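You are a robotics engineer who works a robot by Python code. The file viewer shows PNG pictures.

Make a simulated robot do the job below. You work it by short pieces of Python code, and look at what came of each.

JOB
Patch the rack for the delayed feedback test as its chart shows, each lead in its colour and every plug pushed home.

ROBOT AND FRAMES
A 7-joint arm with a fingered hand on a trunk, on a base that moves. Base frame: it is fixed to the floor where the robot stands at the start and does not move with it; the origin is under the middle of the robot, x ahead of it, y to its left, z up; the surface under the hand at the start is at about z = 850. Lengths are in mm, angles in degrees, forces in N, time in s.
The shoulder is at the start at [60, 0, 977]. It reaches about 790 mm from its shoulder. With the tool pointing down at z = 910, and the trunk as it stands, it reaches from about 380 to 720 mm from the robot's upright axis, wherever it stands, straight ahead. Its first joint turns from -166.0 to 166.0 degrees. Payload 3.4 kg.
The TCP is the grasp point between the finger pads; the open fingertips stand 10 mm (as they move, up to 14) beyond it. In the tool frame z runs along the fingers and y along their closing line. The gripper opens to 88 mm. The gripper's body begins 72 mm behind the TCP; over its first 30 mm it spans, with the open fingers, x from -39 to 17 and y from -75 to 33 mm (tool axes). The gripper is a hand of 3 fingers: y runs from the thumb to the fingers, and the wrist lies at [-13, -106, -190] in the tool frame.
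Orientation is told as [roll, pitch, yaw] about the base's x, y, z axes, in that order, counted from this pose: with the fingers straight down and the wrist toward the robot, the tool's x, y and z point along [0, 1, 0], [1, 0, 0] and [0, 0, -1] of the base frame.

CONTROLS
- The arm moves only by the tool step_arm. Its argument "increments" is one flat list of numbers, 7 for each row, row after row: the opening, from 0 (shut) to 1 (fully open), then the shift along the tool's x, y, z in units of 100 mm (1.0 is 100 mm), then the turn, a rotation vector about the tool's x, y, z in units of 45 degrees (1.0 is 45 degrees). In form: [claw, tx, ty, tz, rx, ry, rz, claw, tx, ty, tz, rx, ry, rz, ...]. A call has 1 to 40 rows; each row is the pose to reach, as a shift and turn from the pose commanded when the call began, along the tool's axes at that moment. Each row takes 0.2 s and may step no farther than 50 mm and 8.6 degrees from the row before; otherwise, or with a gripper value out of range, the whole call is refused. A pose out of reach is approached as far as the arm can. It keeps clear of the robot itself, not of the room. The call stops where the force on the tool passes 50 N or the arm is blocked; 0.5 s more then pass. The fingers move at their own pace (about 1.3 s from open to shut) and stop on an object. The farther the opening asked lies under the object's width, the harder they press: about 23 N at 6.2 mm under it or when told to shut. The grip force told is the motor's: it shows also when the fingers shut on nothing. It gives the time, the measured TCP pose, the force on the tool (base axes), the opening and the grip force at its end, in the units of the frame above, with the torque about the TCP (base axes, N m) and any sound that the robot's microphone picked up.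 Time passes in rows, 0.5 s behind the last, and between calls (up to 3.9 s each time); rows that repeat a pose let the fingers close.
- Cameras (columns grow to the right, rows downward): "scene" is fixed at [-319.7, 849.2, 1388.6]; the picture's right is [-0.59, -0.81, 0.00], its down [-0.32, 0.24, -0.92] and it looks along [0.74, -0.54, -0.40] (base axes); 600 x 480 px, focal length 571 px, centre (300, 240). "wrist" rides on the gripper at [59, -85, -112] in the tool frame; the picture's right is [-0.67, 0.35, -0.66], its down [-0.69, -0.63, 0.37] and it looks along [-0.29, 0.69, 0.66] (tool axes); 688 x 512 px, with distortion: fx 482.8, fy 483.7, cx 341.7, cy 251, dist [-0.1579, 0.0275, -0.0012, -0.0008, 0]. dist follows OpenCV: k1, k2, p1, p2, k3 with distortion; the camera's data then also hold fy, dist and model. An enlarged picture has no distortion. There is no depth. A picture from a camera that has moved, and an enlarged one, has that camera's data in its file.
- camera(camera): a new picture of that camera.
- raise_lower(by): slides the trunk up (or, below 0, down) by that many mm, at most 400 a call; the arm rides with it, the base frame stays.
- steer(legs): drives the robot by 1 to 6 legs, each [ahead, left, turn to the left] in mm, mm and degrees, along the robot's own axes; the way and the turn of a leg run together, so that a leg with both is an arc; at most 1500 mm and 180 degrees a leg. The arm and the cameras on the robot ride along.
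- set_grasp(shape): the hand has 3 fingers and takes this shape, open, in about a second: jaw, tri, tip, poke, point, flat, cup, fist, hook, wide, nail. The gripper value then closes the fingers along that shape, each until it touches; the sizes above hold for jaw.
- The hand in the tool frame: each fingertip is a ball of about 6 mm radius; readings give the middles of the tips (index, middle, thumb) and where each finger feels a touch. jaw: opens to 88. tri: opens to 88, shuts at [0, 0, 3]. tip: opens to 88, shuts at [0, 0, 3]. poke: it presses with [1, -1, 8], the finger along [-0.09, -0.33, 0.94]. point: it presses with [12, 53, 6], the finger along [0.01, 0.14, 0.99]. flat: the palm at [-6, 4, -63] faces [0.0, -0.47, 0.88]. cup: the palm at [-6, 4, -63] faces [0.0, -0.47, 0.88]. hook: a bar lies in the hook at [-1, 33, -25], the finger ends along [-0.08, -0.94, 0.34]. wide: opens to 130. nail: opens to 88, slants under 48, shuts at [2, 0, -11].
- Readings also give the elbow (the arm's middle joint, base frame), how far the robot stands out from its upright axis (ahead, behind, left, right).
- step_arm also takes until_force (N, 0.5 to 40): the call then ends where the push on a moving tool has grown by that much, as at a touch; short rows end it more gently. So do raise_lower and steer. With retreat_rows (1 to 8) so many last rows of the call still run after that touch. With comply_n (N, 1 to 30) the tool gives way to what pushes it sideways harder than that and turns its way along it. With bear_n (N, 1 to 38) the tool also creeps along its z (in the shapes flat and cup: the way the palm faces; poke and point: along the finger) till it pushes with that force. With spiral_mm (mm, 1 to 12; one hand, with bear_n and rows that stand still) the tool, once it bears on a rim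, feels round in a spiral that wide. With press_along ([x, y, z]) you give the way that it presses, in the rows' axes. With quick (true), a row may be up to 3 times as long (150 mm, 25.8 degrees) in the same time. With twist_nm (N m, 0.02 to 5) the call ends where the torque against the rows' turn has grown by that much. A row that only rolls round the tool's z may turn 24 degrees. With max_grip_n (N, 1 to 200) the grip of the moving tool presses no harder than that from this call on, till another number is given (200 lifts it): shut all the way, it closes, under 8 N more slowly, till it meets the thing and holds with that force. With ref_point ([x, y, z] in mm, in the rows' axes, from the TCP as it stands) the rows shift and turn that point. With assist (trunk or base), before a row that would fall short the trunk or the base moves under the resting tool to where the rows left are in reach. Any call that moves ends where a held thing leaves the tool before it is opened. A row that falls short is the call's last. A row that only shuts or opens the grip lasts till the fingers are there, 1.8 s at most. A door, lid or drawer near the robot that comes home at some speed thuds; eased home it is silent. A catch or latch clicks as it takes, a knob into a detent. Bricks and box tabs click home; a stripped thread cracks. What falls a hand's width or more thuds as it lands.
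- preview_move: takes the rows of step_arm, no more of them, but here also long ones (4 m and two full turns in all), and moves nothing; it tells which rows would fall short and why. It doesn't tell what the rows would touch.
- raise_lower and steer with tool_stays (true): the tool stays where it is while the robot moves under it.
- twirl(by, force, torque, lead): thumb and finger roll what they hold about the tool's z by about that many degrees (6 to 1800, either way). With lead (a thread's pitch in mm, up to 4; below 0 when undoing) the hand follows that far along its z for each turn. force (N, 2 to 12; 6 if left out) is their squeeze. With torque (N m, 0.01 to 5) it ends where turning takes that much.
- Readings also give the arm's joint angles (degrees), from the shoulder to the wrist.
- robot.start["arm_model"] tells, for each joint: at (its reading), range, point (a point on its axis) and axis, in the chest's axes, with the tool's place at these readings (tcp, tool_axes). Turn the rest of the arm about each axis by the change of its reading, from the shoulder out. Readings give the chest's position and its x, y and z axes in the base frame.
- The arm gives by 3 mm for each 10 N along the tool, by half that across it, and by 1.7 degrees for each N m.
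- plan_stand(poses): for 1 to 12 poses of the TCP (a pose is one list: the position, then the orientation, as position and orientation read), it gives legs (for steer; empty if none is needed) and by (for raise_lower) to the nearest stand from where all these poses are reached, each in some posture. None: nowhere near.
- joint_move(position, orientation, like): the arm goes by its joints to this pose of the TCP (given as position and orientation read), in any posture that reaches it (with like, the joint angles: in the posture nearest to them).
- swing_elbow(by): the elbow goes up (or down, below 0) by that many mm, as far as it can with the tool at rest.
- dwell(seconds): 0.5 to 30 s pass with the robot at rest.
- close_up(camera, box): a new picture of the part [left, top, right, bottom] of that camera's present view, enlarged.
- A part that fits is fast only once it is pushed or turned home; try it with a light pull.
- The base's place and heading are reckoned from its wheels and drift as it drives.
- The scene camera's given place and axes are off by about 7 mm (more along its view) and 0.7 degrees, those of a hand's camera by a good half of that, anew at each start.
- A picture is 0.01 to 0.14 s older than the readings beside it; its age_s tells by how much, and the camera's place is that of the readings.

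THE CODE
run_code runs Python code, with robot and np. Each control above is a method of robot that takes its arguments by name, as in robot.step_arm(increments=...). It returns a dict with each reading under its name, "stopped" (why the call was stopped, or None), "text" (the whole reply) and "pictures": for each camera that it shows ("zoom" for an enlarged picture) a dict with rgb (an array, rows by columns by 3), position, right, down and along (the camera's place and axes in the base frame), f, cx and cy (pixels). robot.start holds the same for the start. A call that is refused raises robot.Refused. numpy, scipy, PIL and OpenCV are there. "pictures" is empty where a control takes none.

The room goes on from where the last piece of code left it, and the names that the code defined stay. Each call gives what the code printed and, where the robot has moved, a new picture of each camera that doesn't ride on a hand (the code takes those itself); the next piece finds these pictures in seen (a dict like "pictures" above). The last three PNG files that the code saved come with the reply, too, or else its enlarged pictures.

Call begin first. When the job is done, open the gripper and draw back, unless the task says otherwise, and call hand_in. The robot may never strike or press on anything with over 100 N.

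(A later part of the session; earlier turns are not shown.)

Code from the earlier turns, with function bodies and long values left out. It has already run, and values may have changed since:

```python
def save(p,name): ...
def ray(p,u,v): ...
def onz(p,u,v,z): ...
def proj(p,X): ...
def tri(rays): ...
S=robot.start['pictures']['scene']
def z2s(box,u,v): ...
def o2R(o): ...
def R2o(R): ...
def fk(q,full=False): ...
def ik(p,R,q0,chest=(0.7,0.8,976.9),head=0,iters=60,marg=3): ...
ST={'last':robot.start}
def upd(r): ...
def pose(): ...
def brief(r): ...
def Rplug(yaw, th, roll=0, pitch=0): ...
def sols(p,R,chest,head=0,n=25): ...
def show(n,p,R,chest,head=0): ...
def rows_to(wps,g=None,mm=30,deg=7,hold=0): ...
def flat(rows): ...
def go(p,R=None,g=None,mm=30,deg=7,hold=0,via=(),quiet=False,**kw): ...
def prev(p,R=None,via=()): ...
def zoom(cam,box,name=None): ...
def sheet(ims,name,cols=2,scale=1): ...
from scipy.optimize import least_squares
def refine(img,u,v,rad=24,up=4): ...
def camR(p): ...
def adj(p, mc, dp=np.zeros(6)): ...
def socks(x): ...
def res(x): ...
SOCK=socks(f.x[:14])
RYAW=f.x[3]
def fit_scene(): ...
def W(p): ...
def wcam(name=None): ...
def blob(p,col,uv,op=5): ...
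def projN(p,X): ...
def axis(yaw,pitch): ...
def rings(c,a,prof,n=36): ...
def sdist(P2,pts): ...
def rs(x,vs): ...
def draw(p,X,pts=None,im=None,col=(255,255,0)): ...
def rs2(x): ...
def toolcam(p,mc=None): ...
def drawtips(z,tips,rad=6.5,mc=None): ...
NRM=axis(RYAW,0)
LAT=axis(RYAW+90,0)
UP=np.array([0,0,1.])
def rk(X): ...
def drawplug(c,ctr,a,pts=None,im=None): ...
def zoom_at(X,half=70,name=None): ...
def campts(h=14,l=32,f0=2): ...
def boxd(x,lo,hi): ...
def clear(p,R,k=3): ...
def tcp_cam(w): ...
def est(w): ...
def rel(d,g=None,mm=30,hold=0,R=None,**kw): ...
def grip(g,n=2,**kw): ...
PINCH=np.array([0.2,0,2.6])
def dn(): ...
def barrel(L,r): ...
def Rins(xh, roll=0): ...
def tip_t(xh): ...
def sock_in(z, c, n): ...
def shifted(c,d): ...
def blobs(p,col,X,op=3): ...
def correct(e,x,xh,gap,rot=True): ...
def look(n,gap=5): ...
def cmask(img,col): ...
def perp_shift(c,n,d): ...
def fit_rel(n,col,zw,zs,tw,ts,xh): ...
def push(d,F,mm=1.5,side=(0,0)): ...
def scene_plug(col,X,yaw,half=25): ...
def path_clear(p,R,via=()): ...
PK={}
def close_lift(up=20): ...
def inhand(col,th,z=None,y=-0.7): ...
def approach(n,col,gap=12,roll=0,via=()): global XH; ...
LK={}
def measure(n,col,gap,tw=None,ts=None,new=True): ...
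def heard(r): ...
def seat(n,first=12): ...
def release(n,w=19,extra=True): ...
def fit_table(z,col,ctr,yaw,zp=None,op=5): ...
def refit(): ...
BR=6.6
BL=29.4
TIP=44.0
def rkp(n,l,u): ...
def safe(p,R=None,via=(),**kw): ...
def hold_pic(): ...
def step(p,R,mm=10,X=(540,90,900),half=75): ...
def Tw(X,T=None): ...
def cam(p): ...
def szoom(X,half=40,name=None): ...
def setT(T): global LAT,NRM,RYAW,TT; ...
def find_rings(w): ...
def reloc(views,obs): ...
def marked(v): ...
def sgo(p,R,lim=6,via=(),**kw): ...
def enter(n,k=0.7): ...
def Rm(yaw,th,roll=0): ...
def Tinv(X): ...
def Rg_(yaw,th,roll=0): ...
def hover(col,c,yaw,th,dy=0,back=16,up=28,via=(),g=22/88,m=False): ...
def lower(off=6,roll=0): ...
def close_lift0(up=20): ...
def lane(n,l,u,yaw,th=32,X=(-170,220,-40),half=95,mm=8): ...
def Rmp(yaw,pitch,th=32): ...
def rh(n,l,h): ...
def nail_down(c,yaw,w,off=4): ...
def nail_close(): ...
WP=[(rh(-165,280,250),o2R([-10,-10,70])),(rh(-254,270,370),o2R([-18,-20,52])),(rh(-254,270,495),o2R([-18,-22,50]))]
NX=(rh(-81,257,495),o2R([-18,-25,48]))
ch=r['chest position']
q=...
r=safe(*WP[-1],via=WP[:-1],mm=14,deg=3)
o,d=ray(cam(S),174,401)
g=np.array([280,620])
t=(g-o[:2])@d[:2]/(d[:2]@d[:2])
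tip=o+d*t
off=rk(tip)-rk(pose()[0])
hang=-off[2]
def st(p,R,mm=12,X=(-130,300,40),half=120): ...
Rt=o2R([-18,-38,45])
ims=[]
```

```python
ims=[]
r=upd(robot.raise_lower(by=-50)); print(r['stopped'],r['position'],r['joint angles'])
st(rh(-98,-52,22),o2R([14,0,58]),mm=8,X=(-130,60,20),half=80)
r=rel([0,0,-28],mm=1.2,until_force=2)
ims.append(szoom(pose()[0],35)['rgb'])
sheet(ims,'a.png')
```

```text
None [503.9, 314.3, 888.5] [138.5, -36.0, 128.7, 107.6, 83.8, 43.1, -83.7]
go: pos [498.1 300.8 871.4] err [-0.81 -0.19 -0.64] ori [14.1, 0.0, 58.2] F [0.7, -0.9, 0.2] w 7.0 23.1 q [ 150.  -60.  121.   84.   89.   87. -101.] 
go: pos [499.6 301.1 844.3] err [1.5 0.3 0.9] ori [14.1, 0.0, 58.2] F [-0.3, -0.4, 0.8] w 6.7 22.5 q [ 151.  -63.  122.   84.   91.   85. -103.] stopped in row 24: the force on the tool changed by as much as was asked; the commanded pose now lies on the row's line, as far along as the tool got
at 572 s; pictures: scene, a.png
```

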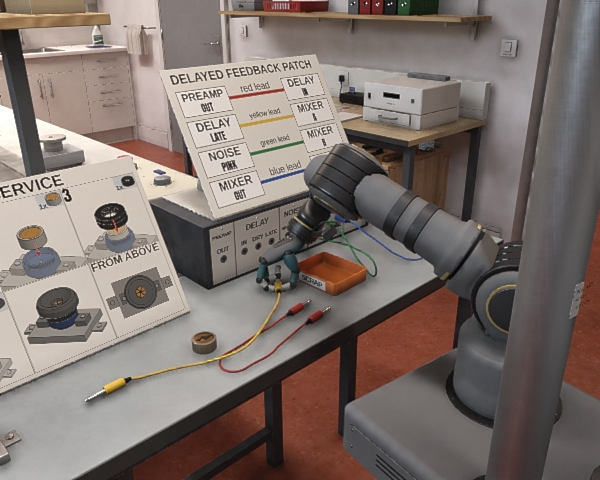

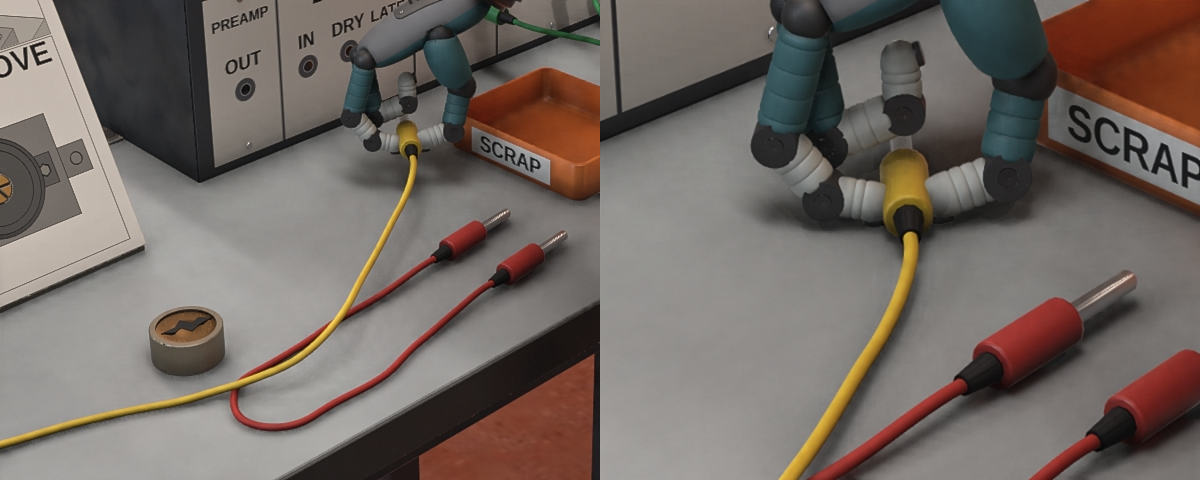

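```python
grip(21/88,n=2)
rel([0,0,30],mm=6,quiet=True)
r=safe(rh(-130,-50,170),o2R([5,0,40]))
r=upd(robot.set_grasp(shape='tip')); grip(30/88)
Rw=Rplug(-10,25)
r=upd(robot.joint_move(position=[float(x) for x in rh(-130,-50,200)],orientation=[float(x) for x in R2o(Rw)],like=[-20,10,0,110,-50,60,145])); brief(r)
r=upd(robot.raise_lower(by=-60)); print(r['position'],r['chest position'])
c,yaw,im=scene_plug('yellow',rh(-95,-55,7),-32,half=25); print(rk(c))
c2,yaw2,im2=scene_plug('yellow',onz(cam(S),115,385,857),105,half=30); print(rk(c2))
sheet([im,im2,wcam()['rgb']],'a.png')
for th in (22,26,30):
    for dy in (0,8):
        R=Rplug(yaw+dy,th); p=c-axis(yaw,0)*6+[0,0,3]; q,ok=ik(p,R,r['joint angles'],chest=r['chest position']); print(th,dy,ok,q.round(0),clear(p,R,1))
```

```text
grip w 23.4 f 0.0 tips [[1.6, 17.5, -11.1], [-7.1, -3.1, -39.5], [1.2, -17.4, -12.1]] touch None F [0.15, -0.04, 0.24] 
go: pos [ 464.3  300.  1017.2] err [-2.6   0.93 -2.84] ori [4.9, -0.3, 39.9] F [0.6, -0.5, -0.8] w 22.8 0.1 q [120. -38.  93. 103.  78.  76. -84.] 
grip w 29.6 f 0.0 tips [[-0.3, 21.7, 2.3], [-6.8, -3.5, -38.9], [-0.1, -21.8, 3.4]] touch None F [-0.13, 0.01, -0.06] 
{'time': 584.5, 'stopped': None, 'position': [467.0, 299.1, 1050.9], 'orientation': [24.7, -0.2, -100.0], 'force': [-0.4, -0.1, 1.3], 'torque': [-0.01, 0.0, -0.02], 'gripper_width': 30.3, 'finger_force': 0.0, 'joint angles': [-29.0, 14.7, -5.1, 94.0, -43.1, 79.5, 143.4]}
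[466.2, 298.3, 991.0] [-33.2, 254.1, 979.8]
plug [499.3  292.83 857.  ] yaw -47.9 r 6.72 res75 0.73
[-98.6  -60.15 -48.44]
plug [398.62 660.87 857.  ] yaw 98.6 r 6.78 res75 0.91
[-153.63  317.42  -48.44]
22 0 True [-26.  51. -11.  63. -24.  95. 166.] [(8.0, 'cam')]
22 8 True [-27.  46. -10.  70. -27.  89. 162.] [(10.4, 'cam')]
26 0 True [-29.  50. -13.  65. -25.  93. 169.] [(9.1, 'cam')]
26 8 True [-29.  45. -11.  73. -30.  87. 167.] [(15.7, 'cam')]
30 0 False [-36.  52. -24.  67. -20.  90. 169.] [(12.1, 'cam')]
30 8 True [-34.  46. -17.  75. -29.  84. 169.] [(21.4, 'cam')]
at 586 s; pictures: scene, a.png
```

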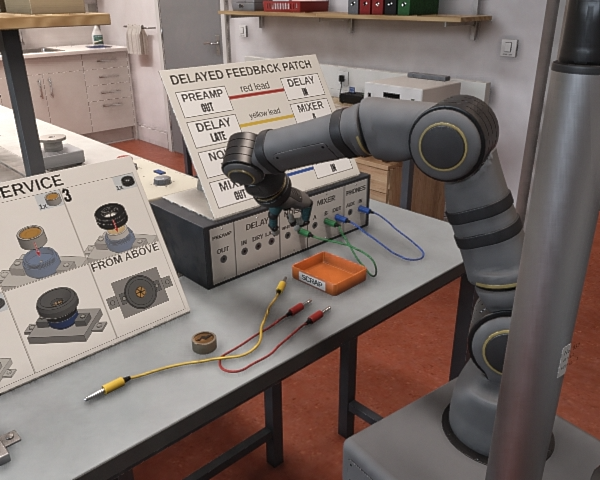

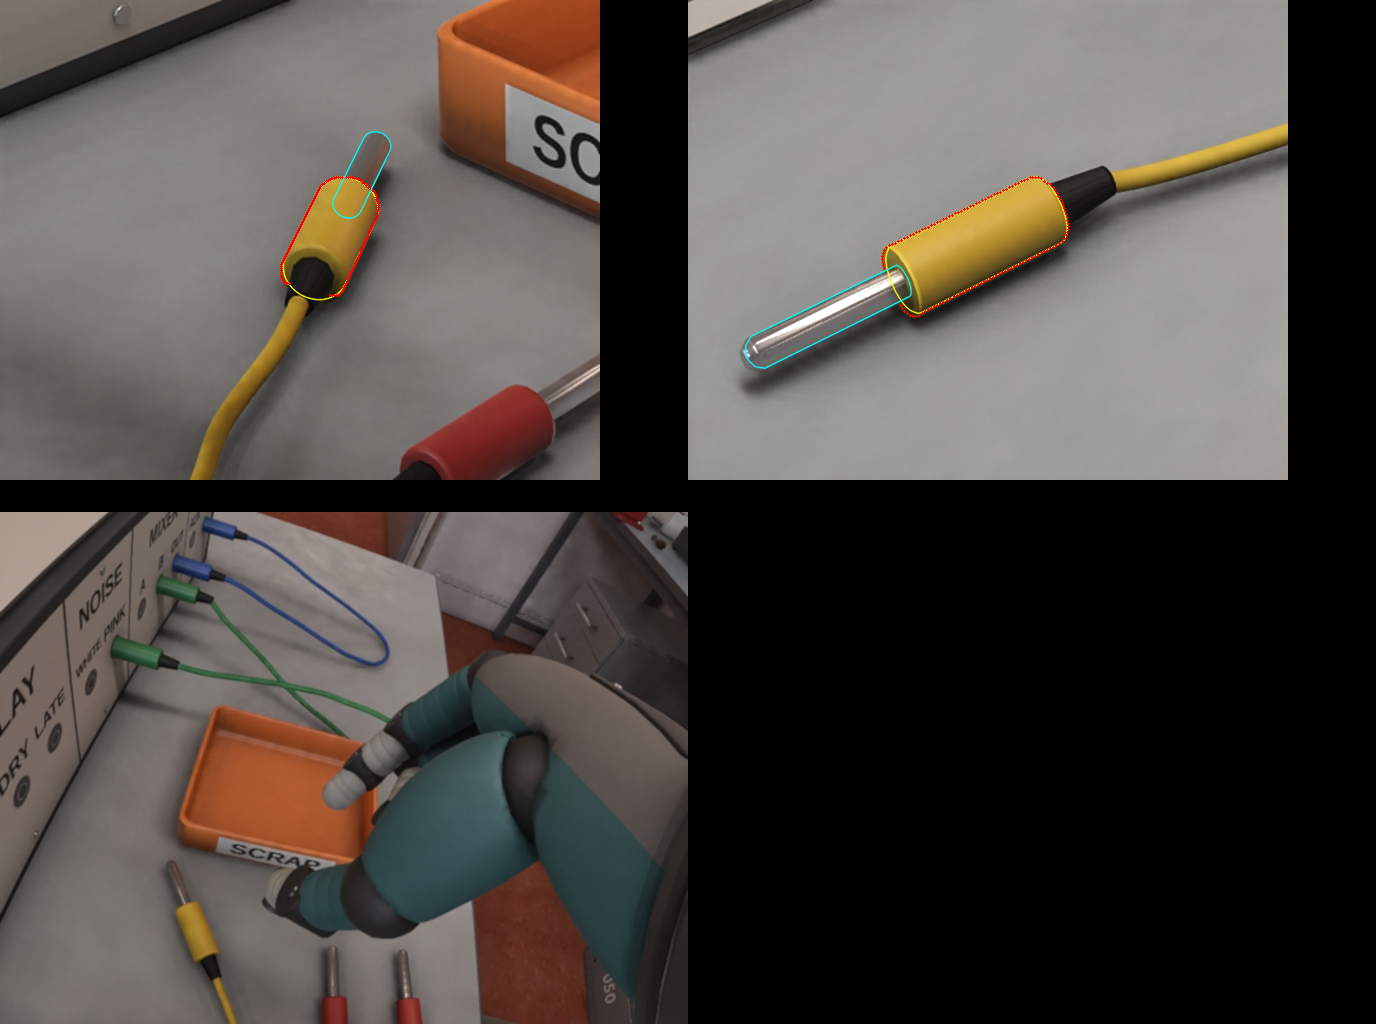

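```python
im=hover('yellow',c,yaw,27,12,back=12,up=30,g=24/88,m=False,via=[(c+[-20,10,80],Rplug(-25,27))])
assert PK['res']<2
ims=lower(); sheet([im]+ims,'a.png'); print(ST['last']['joint angles'])
```

```text
go: pos [493.1 302.6 885.4] err [ 1.85  0.88 -1.6 ] ori [27.3, 0.1, -125.5] F [0.1, -0.2, 0.0] w 25.1 0.0 q [-31.  41. -11.  76. -32.  86. 165.] 
plug [498.87 292.41 857.  ] yaw -48.2 r 6.84 res75 0.53
go: pos [492.2 300.2 861. ] err [-1.  -0.3  4.5] ori [27.1, 0.1, -126.5] F [-0.8, 0.6, 1.9] w 22.9 0.1 q [-31.  43. -11.  78. -32.  83. 167.] stopped in row 14: the force on the tool changed by as much as was asked; the commanded pose now lies on the row's line, as far along as the tool got
tips [[0.2, 18.1, 2.6], [-7.2, -3.0, -39.2], [1.3, -17.6, 3.4]] touch [None, None, [-4.6, -20.3, 10.6]]
tip heights [858.2, 892.1, 858.1] [849.0]
[-30.8, 42.7, -11.1, 77.9, -31.8, 83.4, 166.9]
at 592 s; pictures: scene, a.png
```

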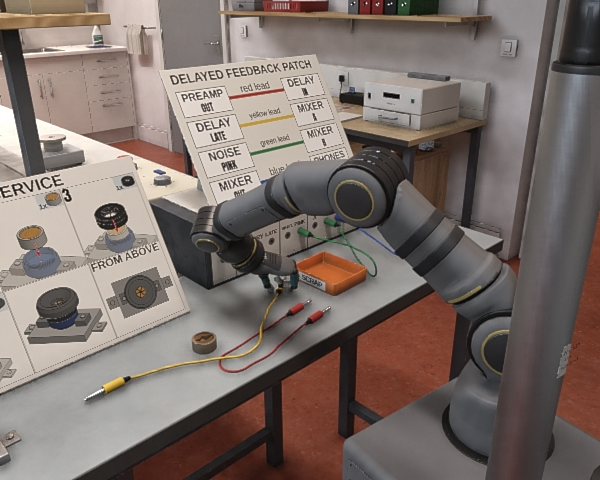

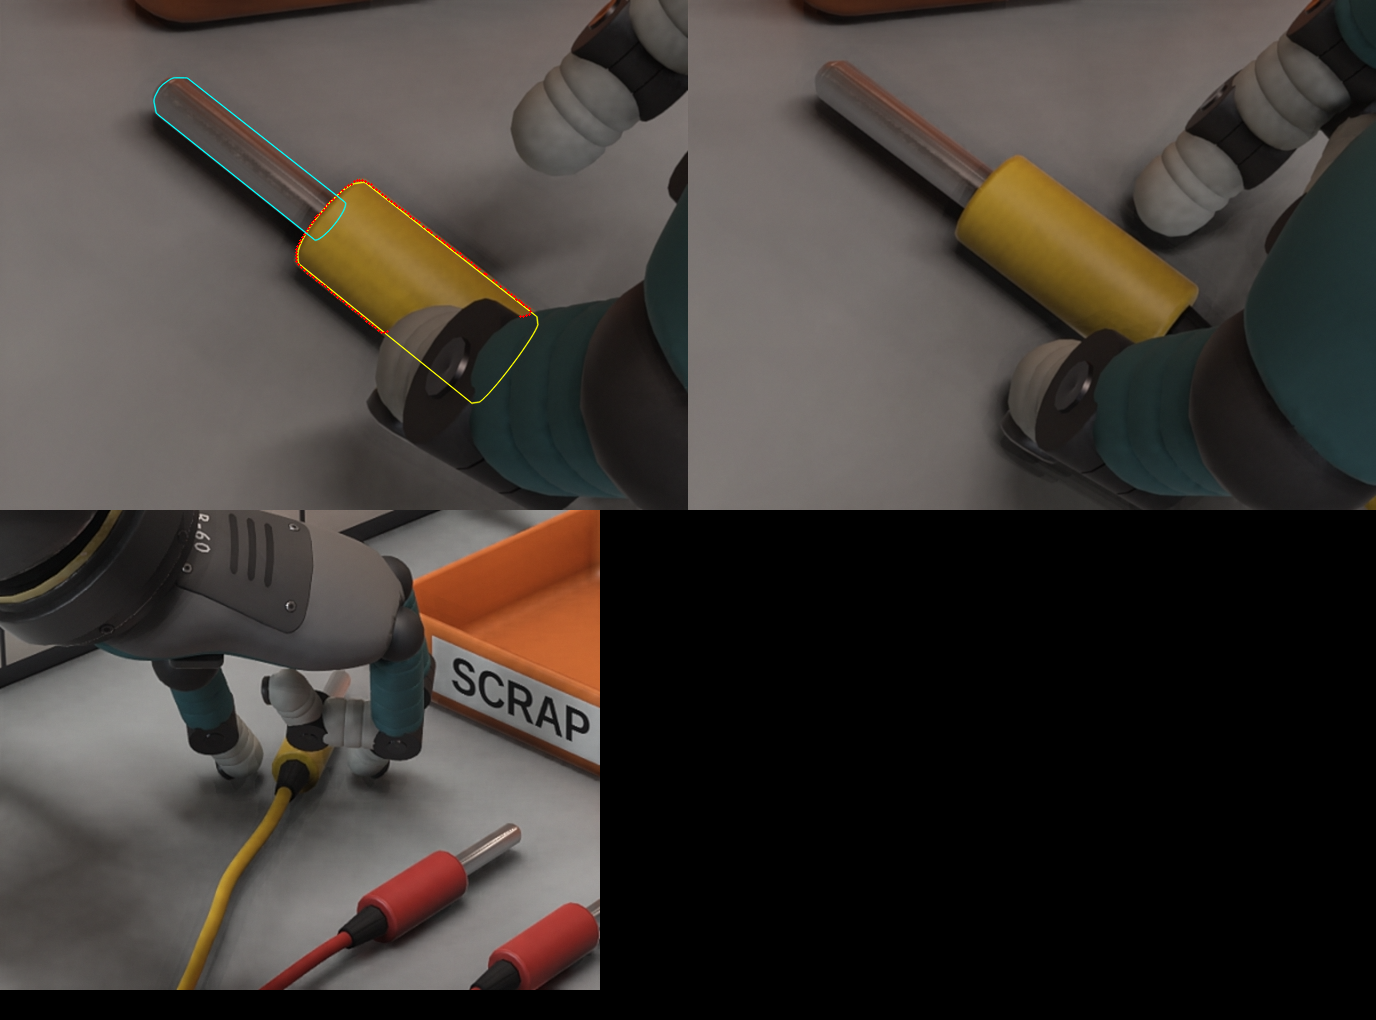

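```python
XH,im=close_lift()
sgo(rh(-105,-70,100),Rplug(-36,27),mm=10)
r=sgo(rh(-100,-145,100),Rplug(-25,27),mm=8); assert not r['stopped']
r=sgo(rh(-90,-130,75),Rins(XH),mm=8,deg=4); assert not r['stopped']
XH,im=inhand('yellow',27)
approach('D_LATE','yellow',gap=10)
```

```text
grip w 10.5 f 8.0 tips [[-0.6, 11.3, 3.2], [-7.3, -2.1, -48.1], [0.9, -10.4, 1.8]] touch [[-0.1, 8.0, 4.8], None, [-0.9, -8.2, 4.3]] F [-0.52, -0.14, 3.04] 
go: pos [492.7 299.6 879.1] err [ 0.3 -0.2 -1.4] ori [27.1, 0.0, -126.5] F [-0.2, -0.2, -0.4] w 13.2 3.6 q [-31.  41. -12.  77. -32.  86. 165.] 
[[-0.6, 11.3, 3.2], [-6.8, -2.9, -46.6], [0.2, -12.2, 2.5]] [[0.1, 6.8, 4.3], None, [-1.0, -6.7, 2.9]]
grip w 11.4 f 10.4 tips [[1.5, 10.1, 3.3], [-7.0, -1.9, -48.5], [-0.2, -11.9, 1.8]] touch [[0.9, 7.0, 3.5], None, [-0.2, -7.3, 3.0]] F [0.1, -0.3, -0.09] 
inhand [ 6.29 -0.7   3.54  3.52 25.48  1.  ]
go: pos [493.2 281.9 951. ] err [-0.95 -0.37  0.96] ori [27.1, 0.0, -126.0] F [-0.2, 0.4, -0.8] w 11.2 9.9 q [-30.  35. -13.  74. -33.  92. 158.] 
go: pos [504.9 207.7 949. ] err [-3.37 -0.74 -1.04] ori [26.9, 0.2, -115.0] F [0.6, 0.9, 0.2] w 11.2 9.6 q [-24.  27. -16.  86. -39.  75. 147.] 
go: pos [520.  224.  926.3] err [ 3.64 -0.55  1.26] ori [25.6, 0.1, -79.7] F [0.0, 0.2, -0.7] w 11.2 10.4 q [-22.  16. -14. 106. -50.  45. 129.] 
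inhand [ 6.74 -0.7   3.79  1.82 20.78  1.  ]
clear at home [(11.8, 'idx2'), (11.9, 'th1'), (12.1, 'idx')]
go: pos [528.9 231.5 905.4] err [-0.1   0.16 -1.19] ori [20.6, 0.0, -81.4] F [-0.3, 0.4, 0.1] w 10.7 10.4 q [-21.  23. -12.  99. -45.  50. 125.] 
go: pos [544.2 234.3 905.9] err [ 0.31  1.13 -0.69] ori [20.6, 0.0, -81.5] F [0.0, 0.3, -1.0] w 10.0 10.6 q [-20.  26. -12.  94. -44.  51. 123.] 
[[1.5, 10.1, 3.3], [-7.1, -2.4, -49.1], [2.1, -11.1, 3.2]] [[0.5, 7.3, 3.4], None, [1.5, -6.8, 3.5]]
socket offsets wrist [-1.78 -1.25 -0.08] scene [0.2  0.1  0.26]
tip-socket (ahead,left,up) [-6.81 -8.72 -7.1 ] yaw err -6.4 pitch -2.7 depth 6.8 inhand [ 7.22 -0.68  3.43  8.59 23.17]
at 607 s; pictures: scene, a.png
```

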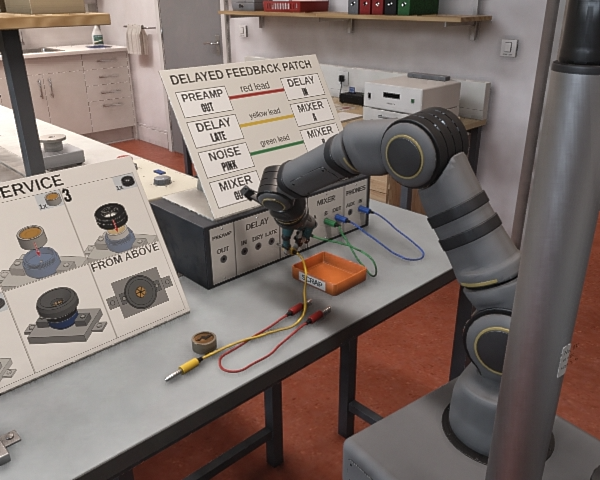

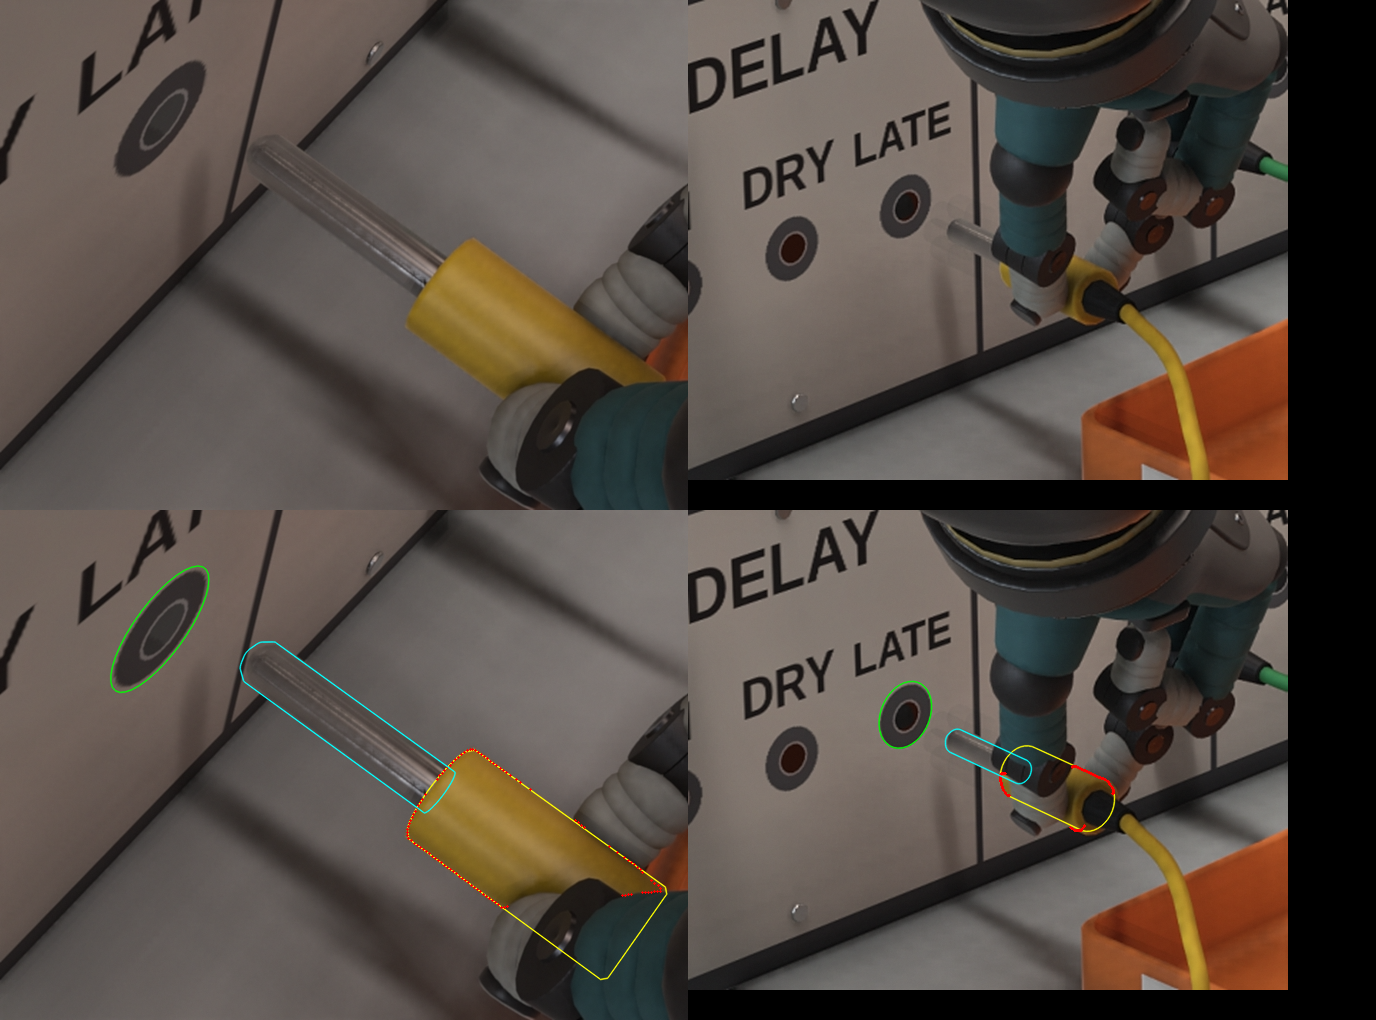

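```python
import inspect
def fit_rel(n,col,zw,zs,tw,ts,xh):
    cw,cs=cam(zw),cam(zs)
    dw,rw=perp_shift(cw,n,sock_in(zw,cw,n)[0]); ds,_=perp_shift(cs,n,sock_in(zs,cs,n)[0]); print('socket offsets wrist',dw,'scene',ds)
    p,R=tcp_cam(zw); cw,cs=shifted(cw,dw),shifted(cs,ds); p=p-dw
    c0=p+R@xh[:3]; a0=R@axis(xh[3],xh[4]); x0=np.r_[c0,np.degrees(np.arctan2(a0[1],a0[0])),np.degrees(np.arcsin(a0[2])),0,BR]
    X0=rings(c0,a0,barrel(BL+4,BR+2))
    V=[(cw,blobs(cw,col,X0,5),tw),(cs,blobs(cs,col,X0),ts)]
    def rs(x):
        a=axis(x[3],x[4]); X=rings(x[:3],a,barrel(BL+2*(x[6]-BR),x[6])); o=[]
        for i,(c,pts,t) in enumerate(V):
            if i==0: c=shifted(c,-rw*x[5])
            o+=list((sdist(projN(c,X),pts)+0.3)*(0.6 if i==0 else 0.8))
            if t is not None: o+=list((projN(c,[x[:3]+a*(TIP-1)])[0]-t)*(0.4 if i==0 else 0.7))*14
        return np.r_[o,np.full(12,(x[5]+1)*0.25),np.full(6,(x[6]-BR)*2)]
    f=least_squares(rs,x0,loss='soft_l1'); f=least_squares(rs,f.x,loss='cauchy',f_scale=1.2); x=f.x; a=axis(x[3],x[4])
    t=x[:3]+a*TIP-SOCK[n]; at=R.T@a
    xn=np.r_[R.T@(x[:3]-p-rw*x[5]),np.degrees(np.arctan2(at[1],at[0])),np.degrees(np.arcsin(at[2]))]
    e=np.array([t@NRM,t@LAT,t[2]])
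    print('tip-socket (ahead,left,up)',e,'yaw err %.1f pitch %.1f depth %.1f r %.2f'%(x[3]-RYAW,x[4],x[5],x[6]),'inhand',xn)
    ims=[]
    for i,(c,pts,t_) in enumerate(V):
        if i==0: c=shifted(c,-rw*x[5])
        im=drawplug(c,x[:3],a,pts); im=draw(c,rings(SOCK[n],NRM,[(0,8.5)]),None,im,(0,255,0)); ims.append(im)
    return e,x,xn,ims
measure('D_LATE','yellow',10,(255,152),(262,229),new=False)
XH=LK['xn']
correct(LK['e'],LK['x'],XH,5,rot=True)
measure('D_LATE','yellow',5)
print(clear(pose()[0]+NRM*36,pose()[1],4))
```

```text
socket offsets wrist [-1.78 -1.25 -0.08] scene [0.2  0.1  0.26]
tip-socket (ahead,left,up) [-7.21 -7.95 -6.49] yaw err -5.3 pitch -1.8 depth 4.7 r 6.68 inhand [ 6.74  0.49  5.09  7.39 22.32]
go: pos [545.2 237.2 911.5] err [-0.54 -0.43  0.77] ori [22.9, -0.2, -76.1] F [-0.2, 0.3, 0.5] w 9.8 10.5 q [-20.  22. -12.  99. -46.  44. 123.] 
socket offsets wrist [-1.68 -0.37 -0.71] scene [-0.27  0.06 -0.6 ]
tip-socket (ahead,left,up) [-7.32  6.58  1.05] yaw err 4.8 pitch -0.4 depth 2.1 r 6.75 inhand [ 5.56  0.29  5.76  2.32 23.26]
[(12.0, 'idx2'), (12.7, 'idx'), (15.2, 'idx3'), (15.7, 'th1')]
at 608 s; pictures: scene, a.png
```

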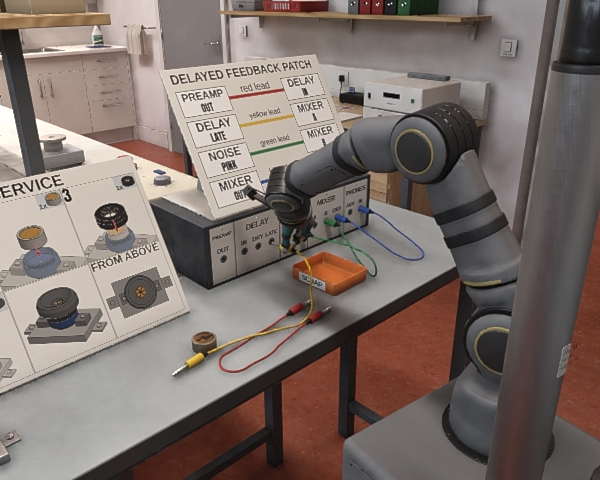

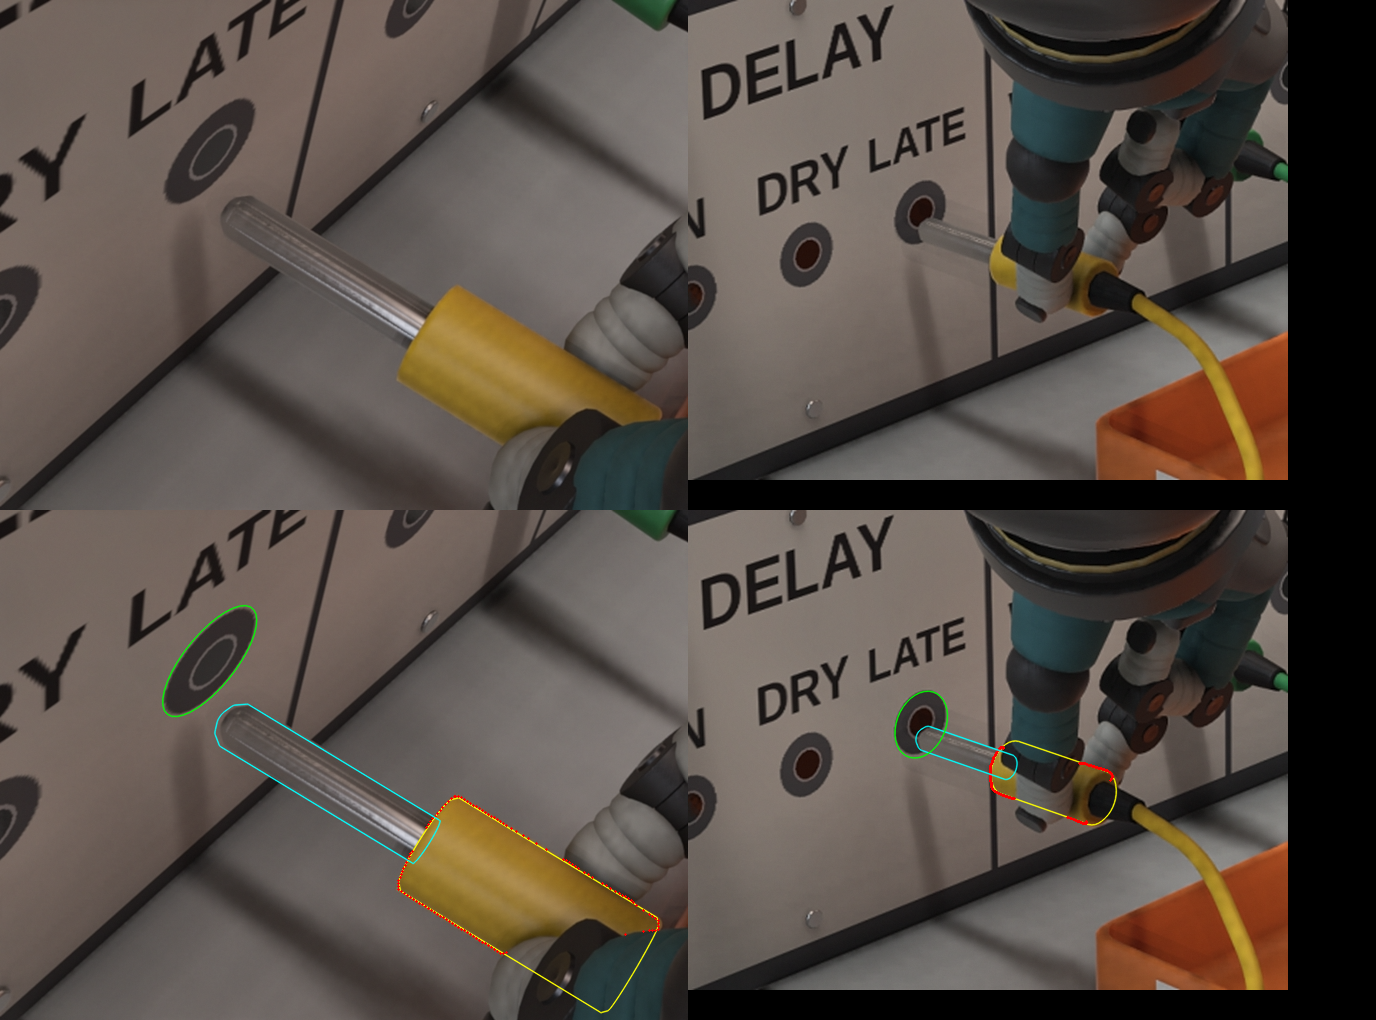

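```python
def servo(n,col,gap=4,tol=1.3,k=3):
    global XH
    for i in range(k):
        e,x=LK['e'],LK['x'].copy()
        if np.hypot(e[1],e[2])<tol and e[0]>-gap-2.5: return True
        XH=LK['xn']; x[3]=RYAW+(x[3]-RYAW)*0.5; x[4]*=0.5
        r=correct(e,x,XH,gap,rot=abs(x[3]-RYAW)>1 or abs(x[4])>1); assert not r['stopped']
        measure(n,col,gap)
    e=LK['e']; return np.hypot(e[1],e[2])<tol
print(servo('D_LATE','yellow'))
```

```text
go: pos [548.7 234.2 909.6] err [-0.19  1.03 -0.66] ori [22.8, -0.2, -78.4] F [0.2, -0.4, -0.9] w 10.4 10.3 q [-20.  24. -13.  96. -46.  46. 124.] 
socket offsets wrist [-0.89 -0.   -0.45] scene [-0.31 -0.14 -0.44]
tip-socket (ahead,left,up) [-3.11 -1.16  0.21] yaw err 1.8 pitch -0.2 depth 3.8 r 6.71 inhand [ 5.98  0.01  5.06  3.   23.02]
True
at 609 s; pictures: scene, a.png
```

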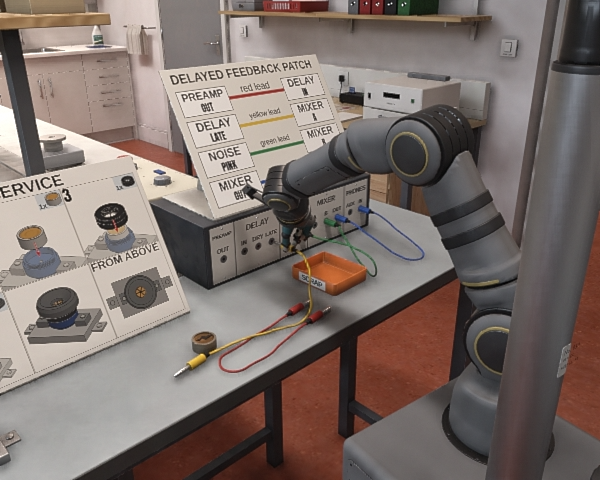

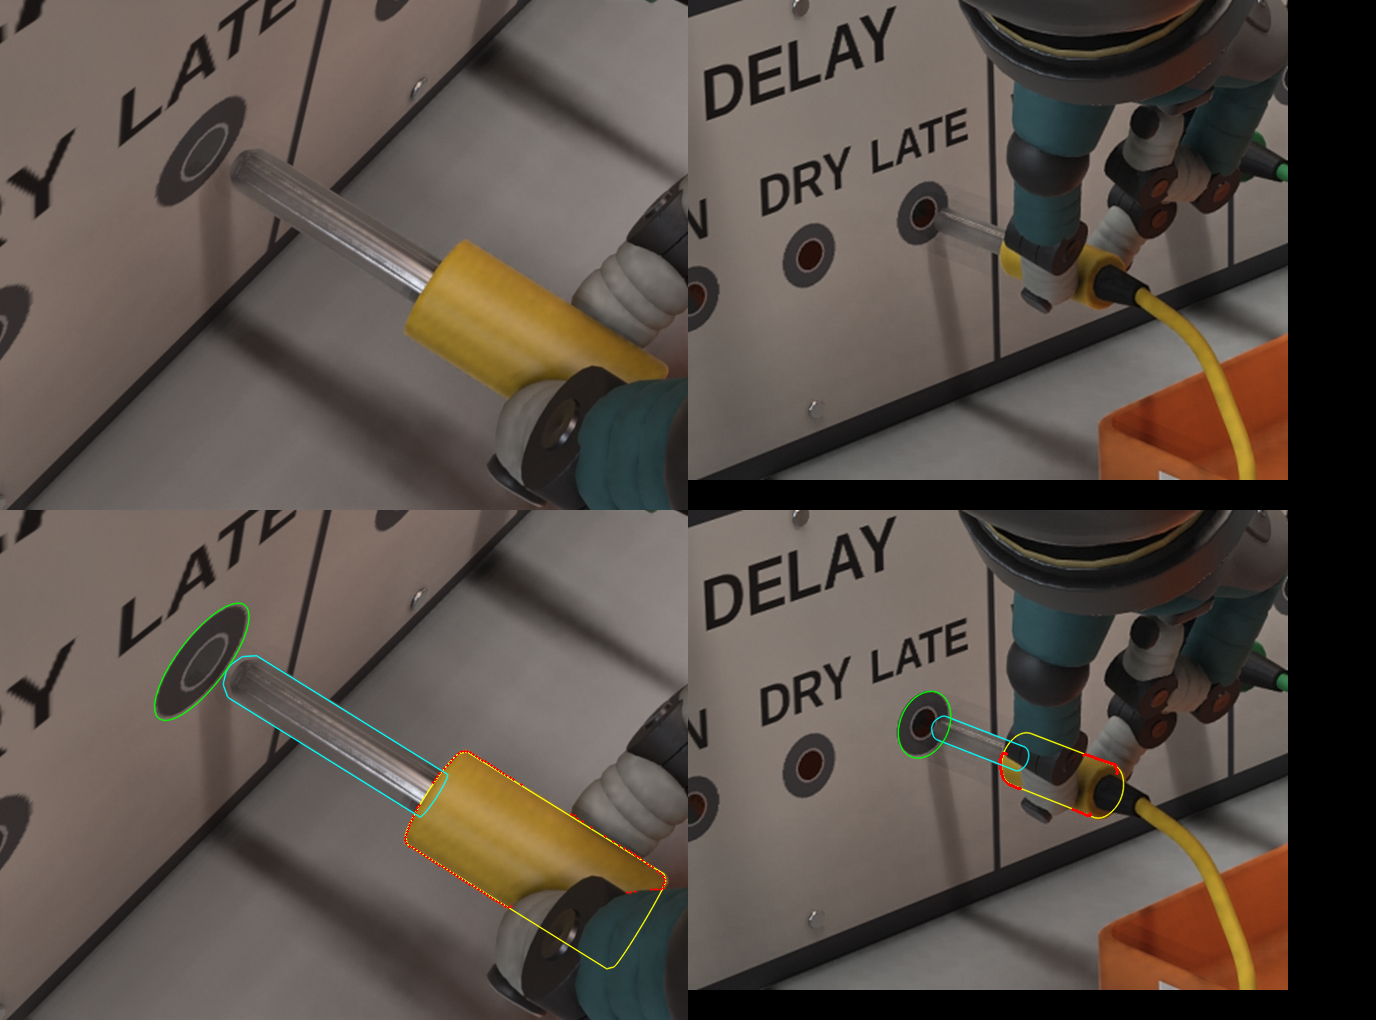

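```python
import inspect
print(pose())
```

```text
(array([548.7, 234.2, 909.6]), array([[ 0.9 ,  0.2 ,  0.38],
       [ 0.19, -0.98,  0.07],
       [ 0.39,  0.  , -0.92]]))
at 609 s; pictures: none, as the robot has not moved
```

```python
measure('D_LATE','yellow',4)
print(LK['e'],LK['x'])
```

```text
socket offsets wrist [-0.85 -0.05 -0.4 ] scene [-0.31 -0.14 -0.44]
tip-socket (ahead,left,up) [-3.29 -1.11  0.24] yaw err 1.6 pitch -0.3 depth 3.3 r 6.73 inhand [ 5.89  0.18  5.3   3.16 23.14]
[-3.29 -1.11  0.24] [558.31 233.51 905.94   8.64  -0.33   3.3    6.73]
at 609 s; pictures: a.png
```

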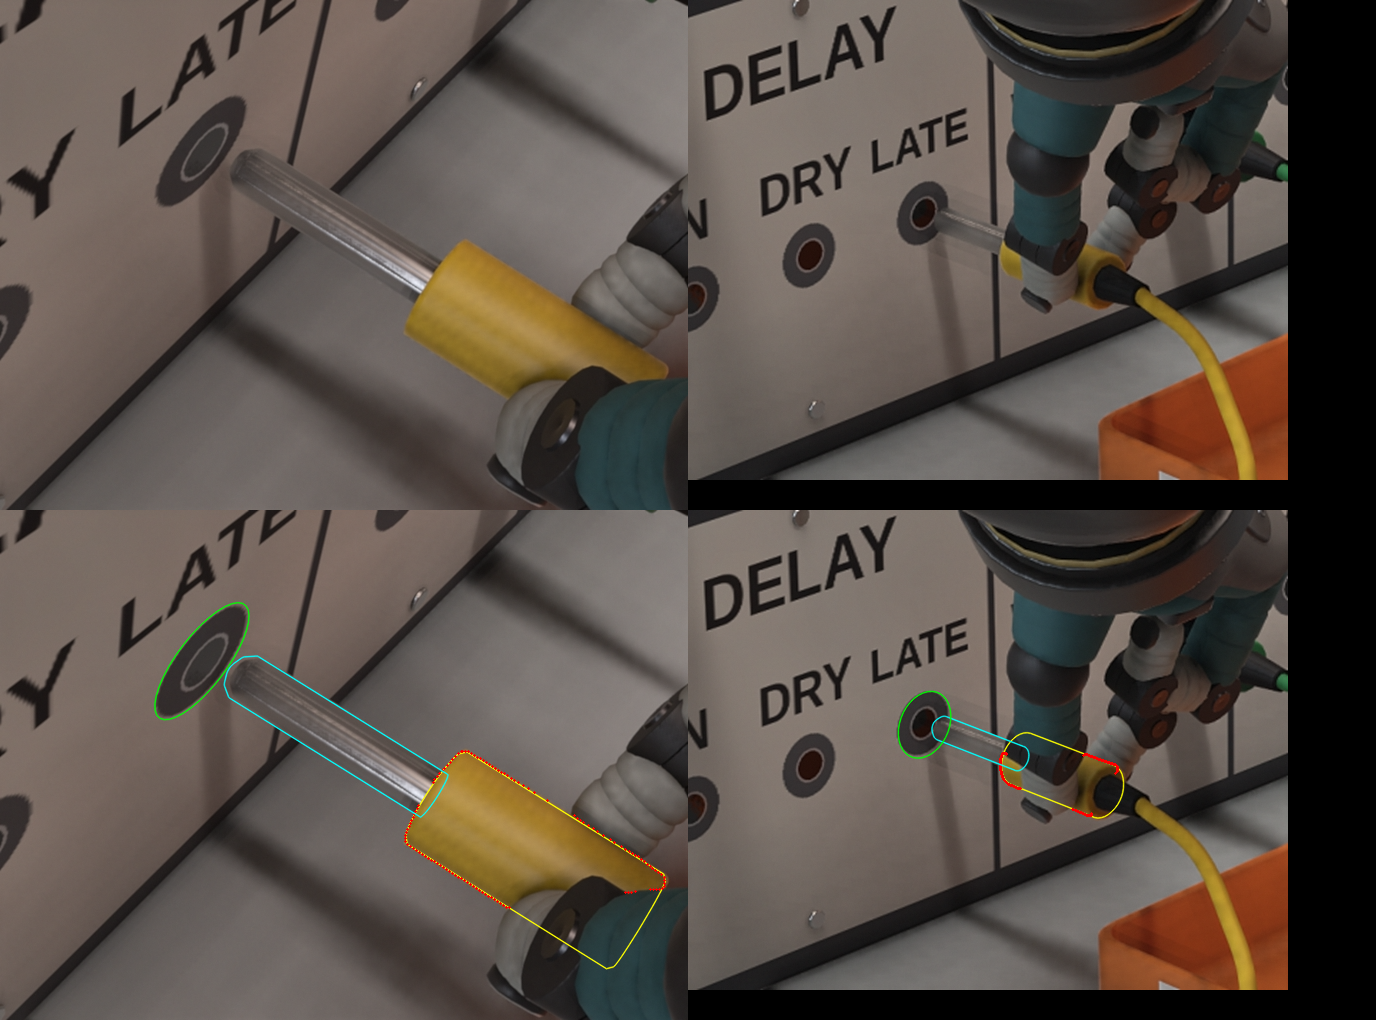

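```python
ok=enter('D_LATE',k=1.0); print(ok)
```

```text
moved [13.25 -0.42 -0.2 ] F(n,l,u) [-0.66  0.38  0.8 ] tcp rk [ -43.59 -124.87    5.16] grip 10.4 10.5 None
go: pos [564.  234.5 909. ] err [-9.71 -2.26 -1.6 ] ori [22.8, -0.3, -78.4] F [-4.2, -0.3, -0.1] w 9.1 22.8 q [-19.  27. -12.  92. -44.  47. 122.] stopped in row 7: the force on the tool changed by as much as was asked; the commanded pose now lies on the row's line, as far along as the tool got
moved [ 2.09 -1.06 -1.6 ] F(n,l,u) [-4.21  0.21 -0.1 ] tcp rk [ -41.5  -125.94    3.56] grip 9.1 22.8 None
moved [9.1 1.9 4.8] F(n,l,u) [-6.88  2.26  5.8 ] tcp rk [ -32.4  -124.03    8.36] grip 9.1 22.5 None
moved [ 4.93 -0.91  1.3 ] F(n,l,u) [-9.69  3.11  7.8 ] tcp rk [ -27.48 -124.94    9.66] grip 7.5 23.0 None
moved [-0.21  0.73  0.1 ] F(n,l,u) [-11.79   2.46  11.5 ] tcp rk [ -27.69 -124.21    9.76] grip 7.5 22.7 None
go: pos [582.1 240.4 917.3] err [1.62 2.13 2.1 ] ori [22.9, -0.1, -78.3] F [-1.3, 4.3, 1.7] w 6.2 5.0 q [-18.  31. -11.  85. -42.  49. 119.] stopped in row 3: the force on the tool changed by as much as was asked; the commanded pose now lies on the row's line, as far along as the tool got
moved [4.87 1.92 2.1 ] F(n,l,u) [-0.77  4.43  1.7 ] tcp rk [ -22.82 -122.29   11.86] grip 6.2 5.0 None
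moved [ 1.39 -2.59  1.5 ] F(n,l,u) [-1.68  0.31  2.5 ] tcp rk [ -21.43 -124.88   13.36] grip 2.7 5.1 None
heard []
True
at 622 s; pictures: scene, a.png
```

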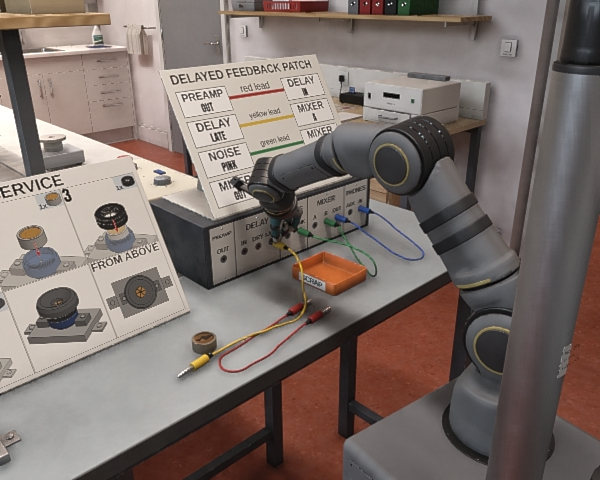

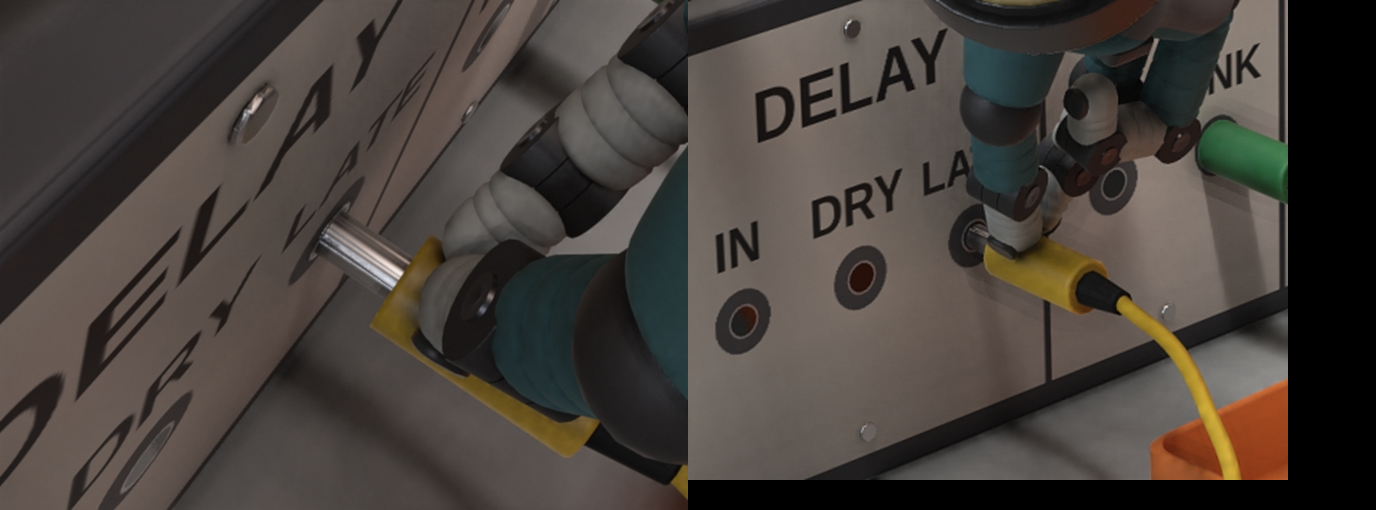

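```python
print(PINCH, BL, BR)
r=rel(UP*4-NRM*3,mm=3,hold=1)
r=grip(24/88,n=3)
r=rel(UP*4-NRM*10,mm=5,hold=1,until_force=4); print(r['fingertips'],r.get('touch'))
zw,zs=look('D_LATE',-10); sheet([zw['rgb'],zs['rgb']],'a.png')
print(rk(pose()[0]))
```

```text
[0.2 0.  2.6] 29.4 6.6
go: pos [581.4 238.5 919.2] err [ 0.58  0.87 -3.6 ] ori [22.9, -0.3, -78.4] F [-1.6, 1.6, 0.4] w 0.0 8.3 q [-18.  30. -11.  86. -42.  49. 119.] stopped in row 3: the held thing left the tool; the commanded pose is now the measured one
grip w 25.8 f 0.0 tips [[-0.6, 17.8, 2.2], [-7.5, -2.5, -39.8], [-0.1, -19.2, 1.8]] touch None F [0.07, 0.46, 0.17] 
go: pos [572.1 236.1 923. ] err [ 0.63 -1.18  0.  ] ori [22.9, -0.3, -78.4] F [-0.4, -0.7, 0.2] w 25.8 0.1 q [-19.  28. -12.  88. -43.  49. 119.] 
[[-0.6, 17.8, 2.2], [-7.5, -2.5, -39.8], [-0.1, -19.2, 1.8]] None
[ -33.27 -125.34   17.56]
at 626 s; pictures: scene, a.png
```

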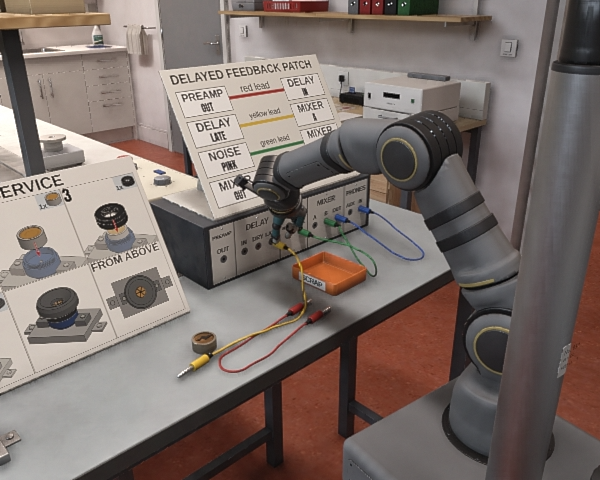

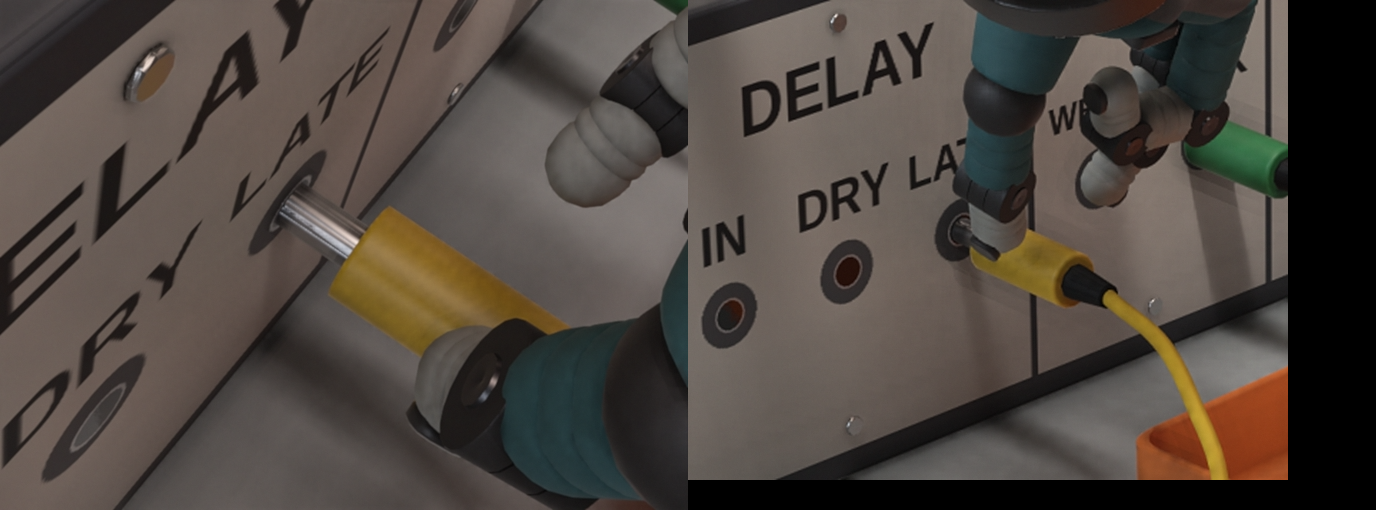

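```python
w=wcam(); p,R=tcp_cam(w); print(rk(p),rk(p+R@PINCH))
tg=SOCK['D_LATE']-NRM*32-UP*1.2+LAT*0.0-R@PINCH
d=tg-p; print(d)
rel(d*[1,1,0],hold=1,quiet=True)
r=rel([0,0,d[2]],mm=3,until_force=3,hold=1); print(r['fingertips'],r.get('touch'))
w=wcam(); p,R=tcp_cam(w); print(rk(p),[rk(p+R@np.array(t)) for t in r['fingertips']])
zw,zs=look('D_LATE',-10); sheet([zw['rgb'],zs['rgb']],'a.png')
```

```text
[ -31.81 -125.45   17.79] [ -30.62 -125.36   15.48]
[ -1.55   1.32 -16.68]
go: pos [569.9 238.3 906.5] err [0.7  1.2  0.88] ori [22.8, -0.3, -78.4] F [0.5, 0.4, 0.4] w 25.8 0.1 q [-19.  29. -12.  90. -44.  47. 122.] 
[[-0.6, 17.8, 2.2], [-7.5, -2.5, -39.8], [-0.1, -19.2, 1.8]] None
[ -34.93 -122.27    2.66] [array([ -33.24, -140.01,    0.5 ]), array([ -57.47, -121.33,   36.4 ]), array([ -35.82, -103.1 ,    0.85])]
at 628 s; pictures: scene, a.png
```

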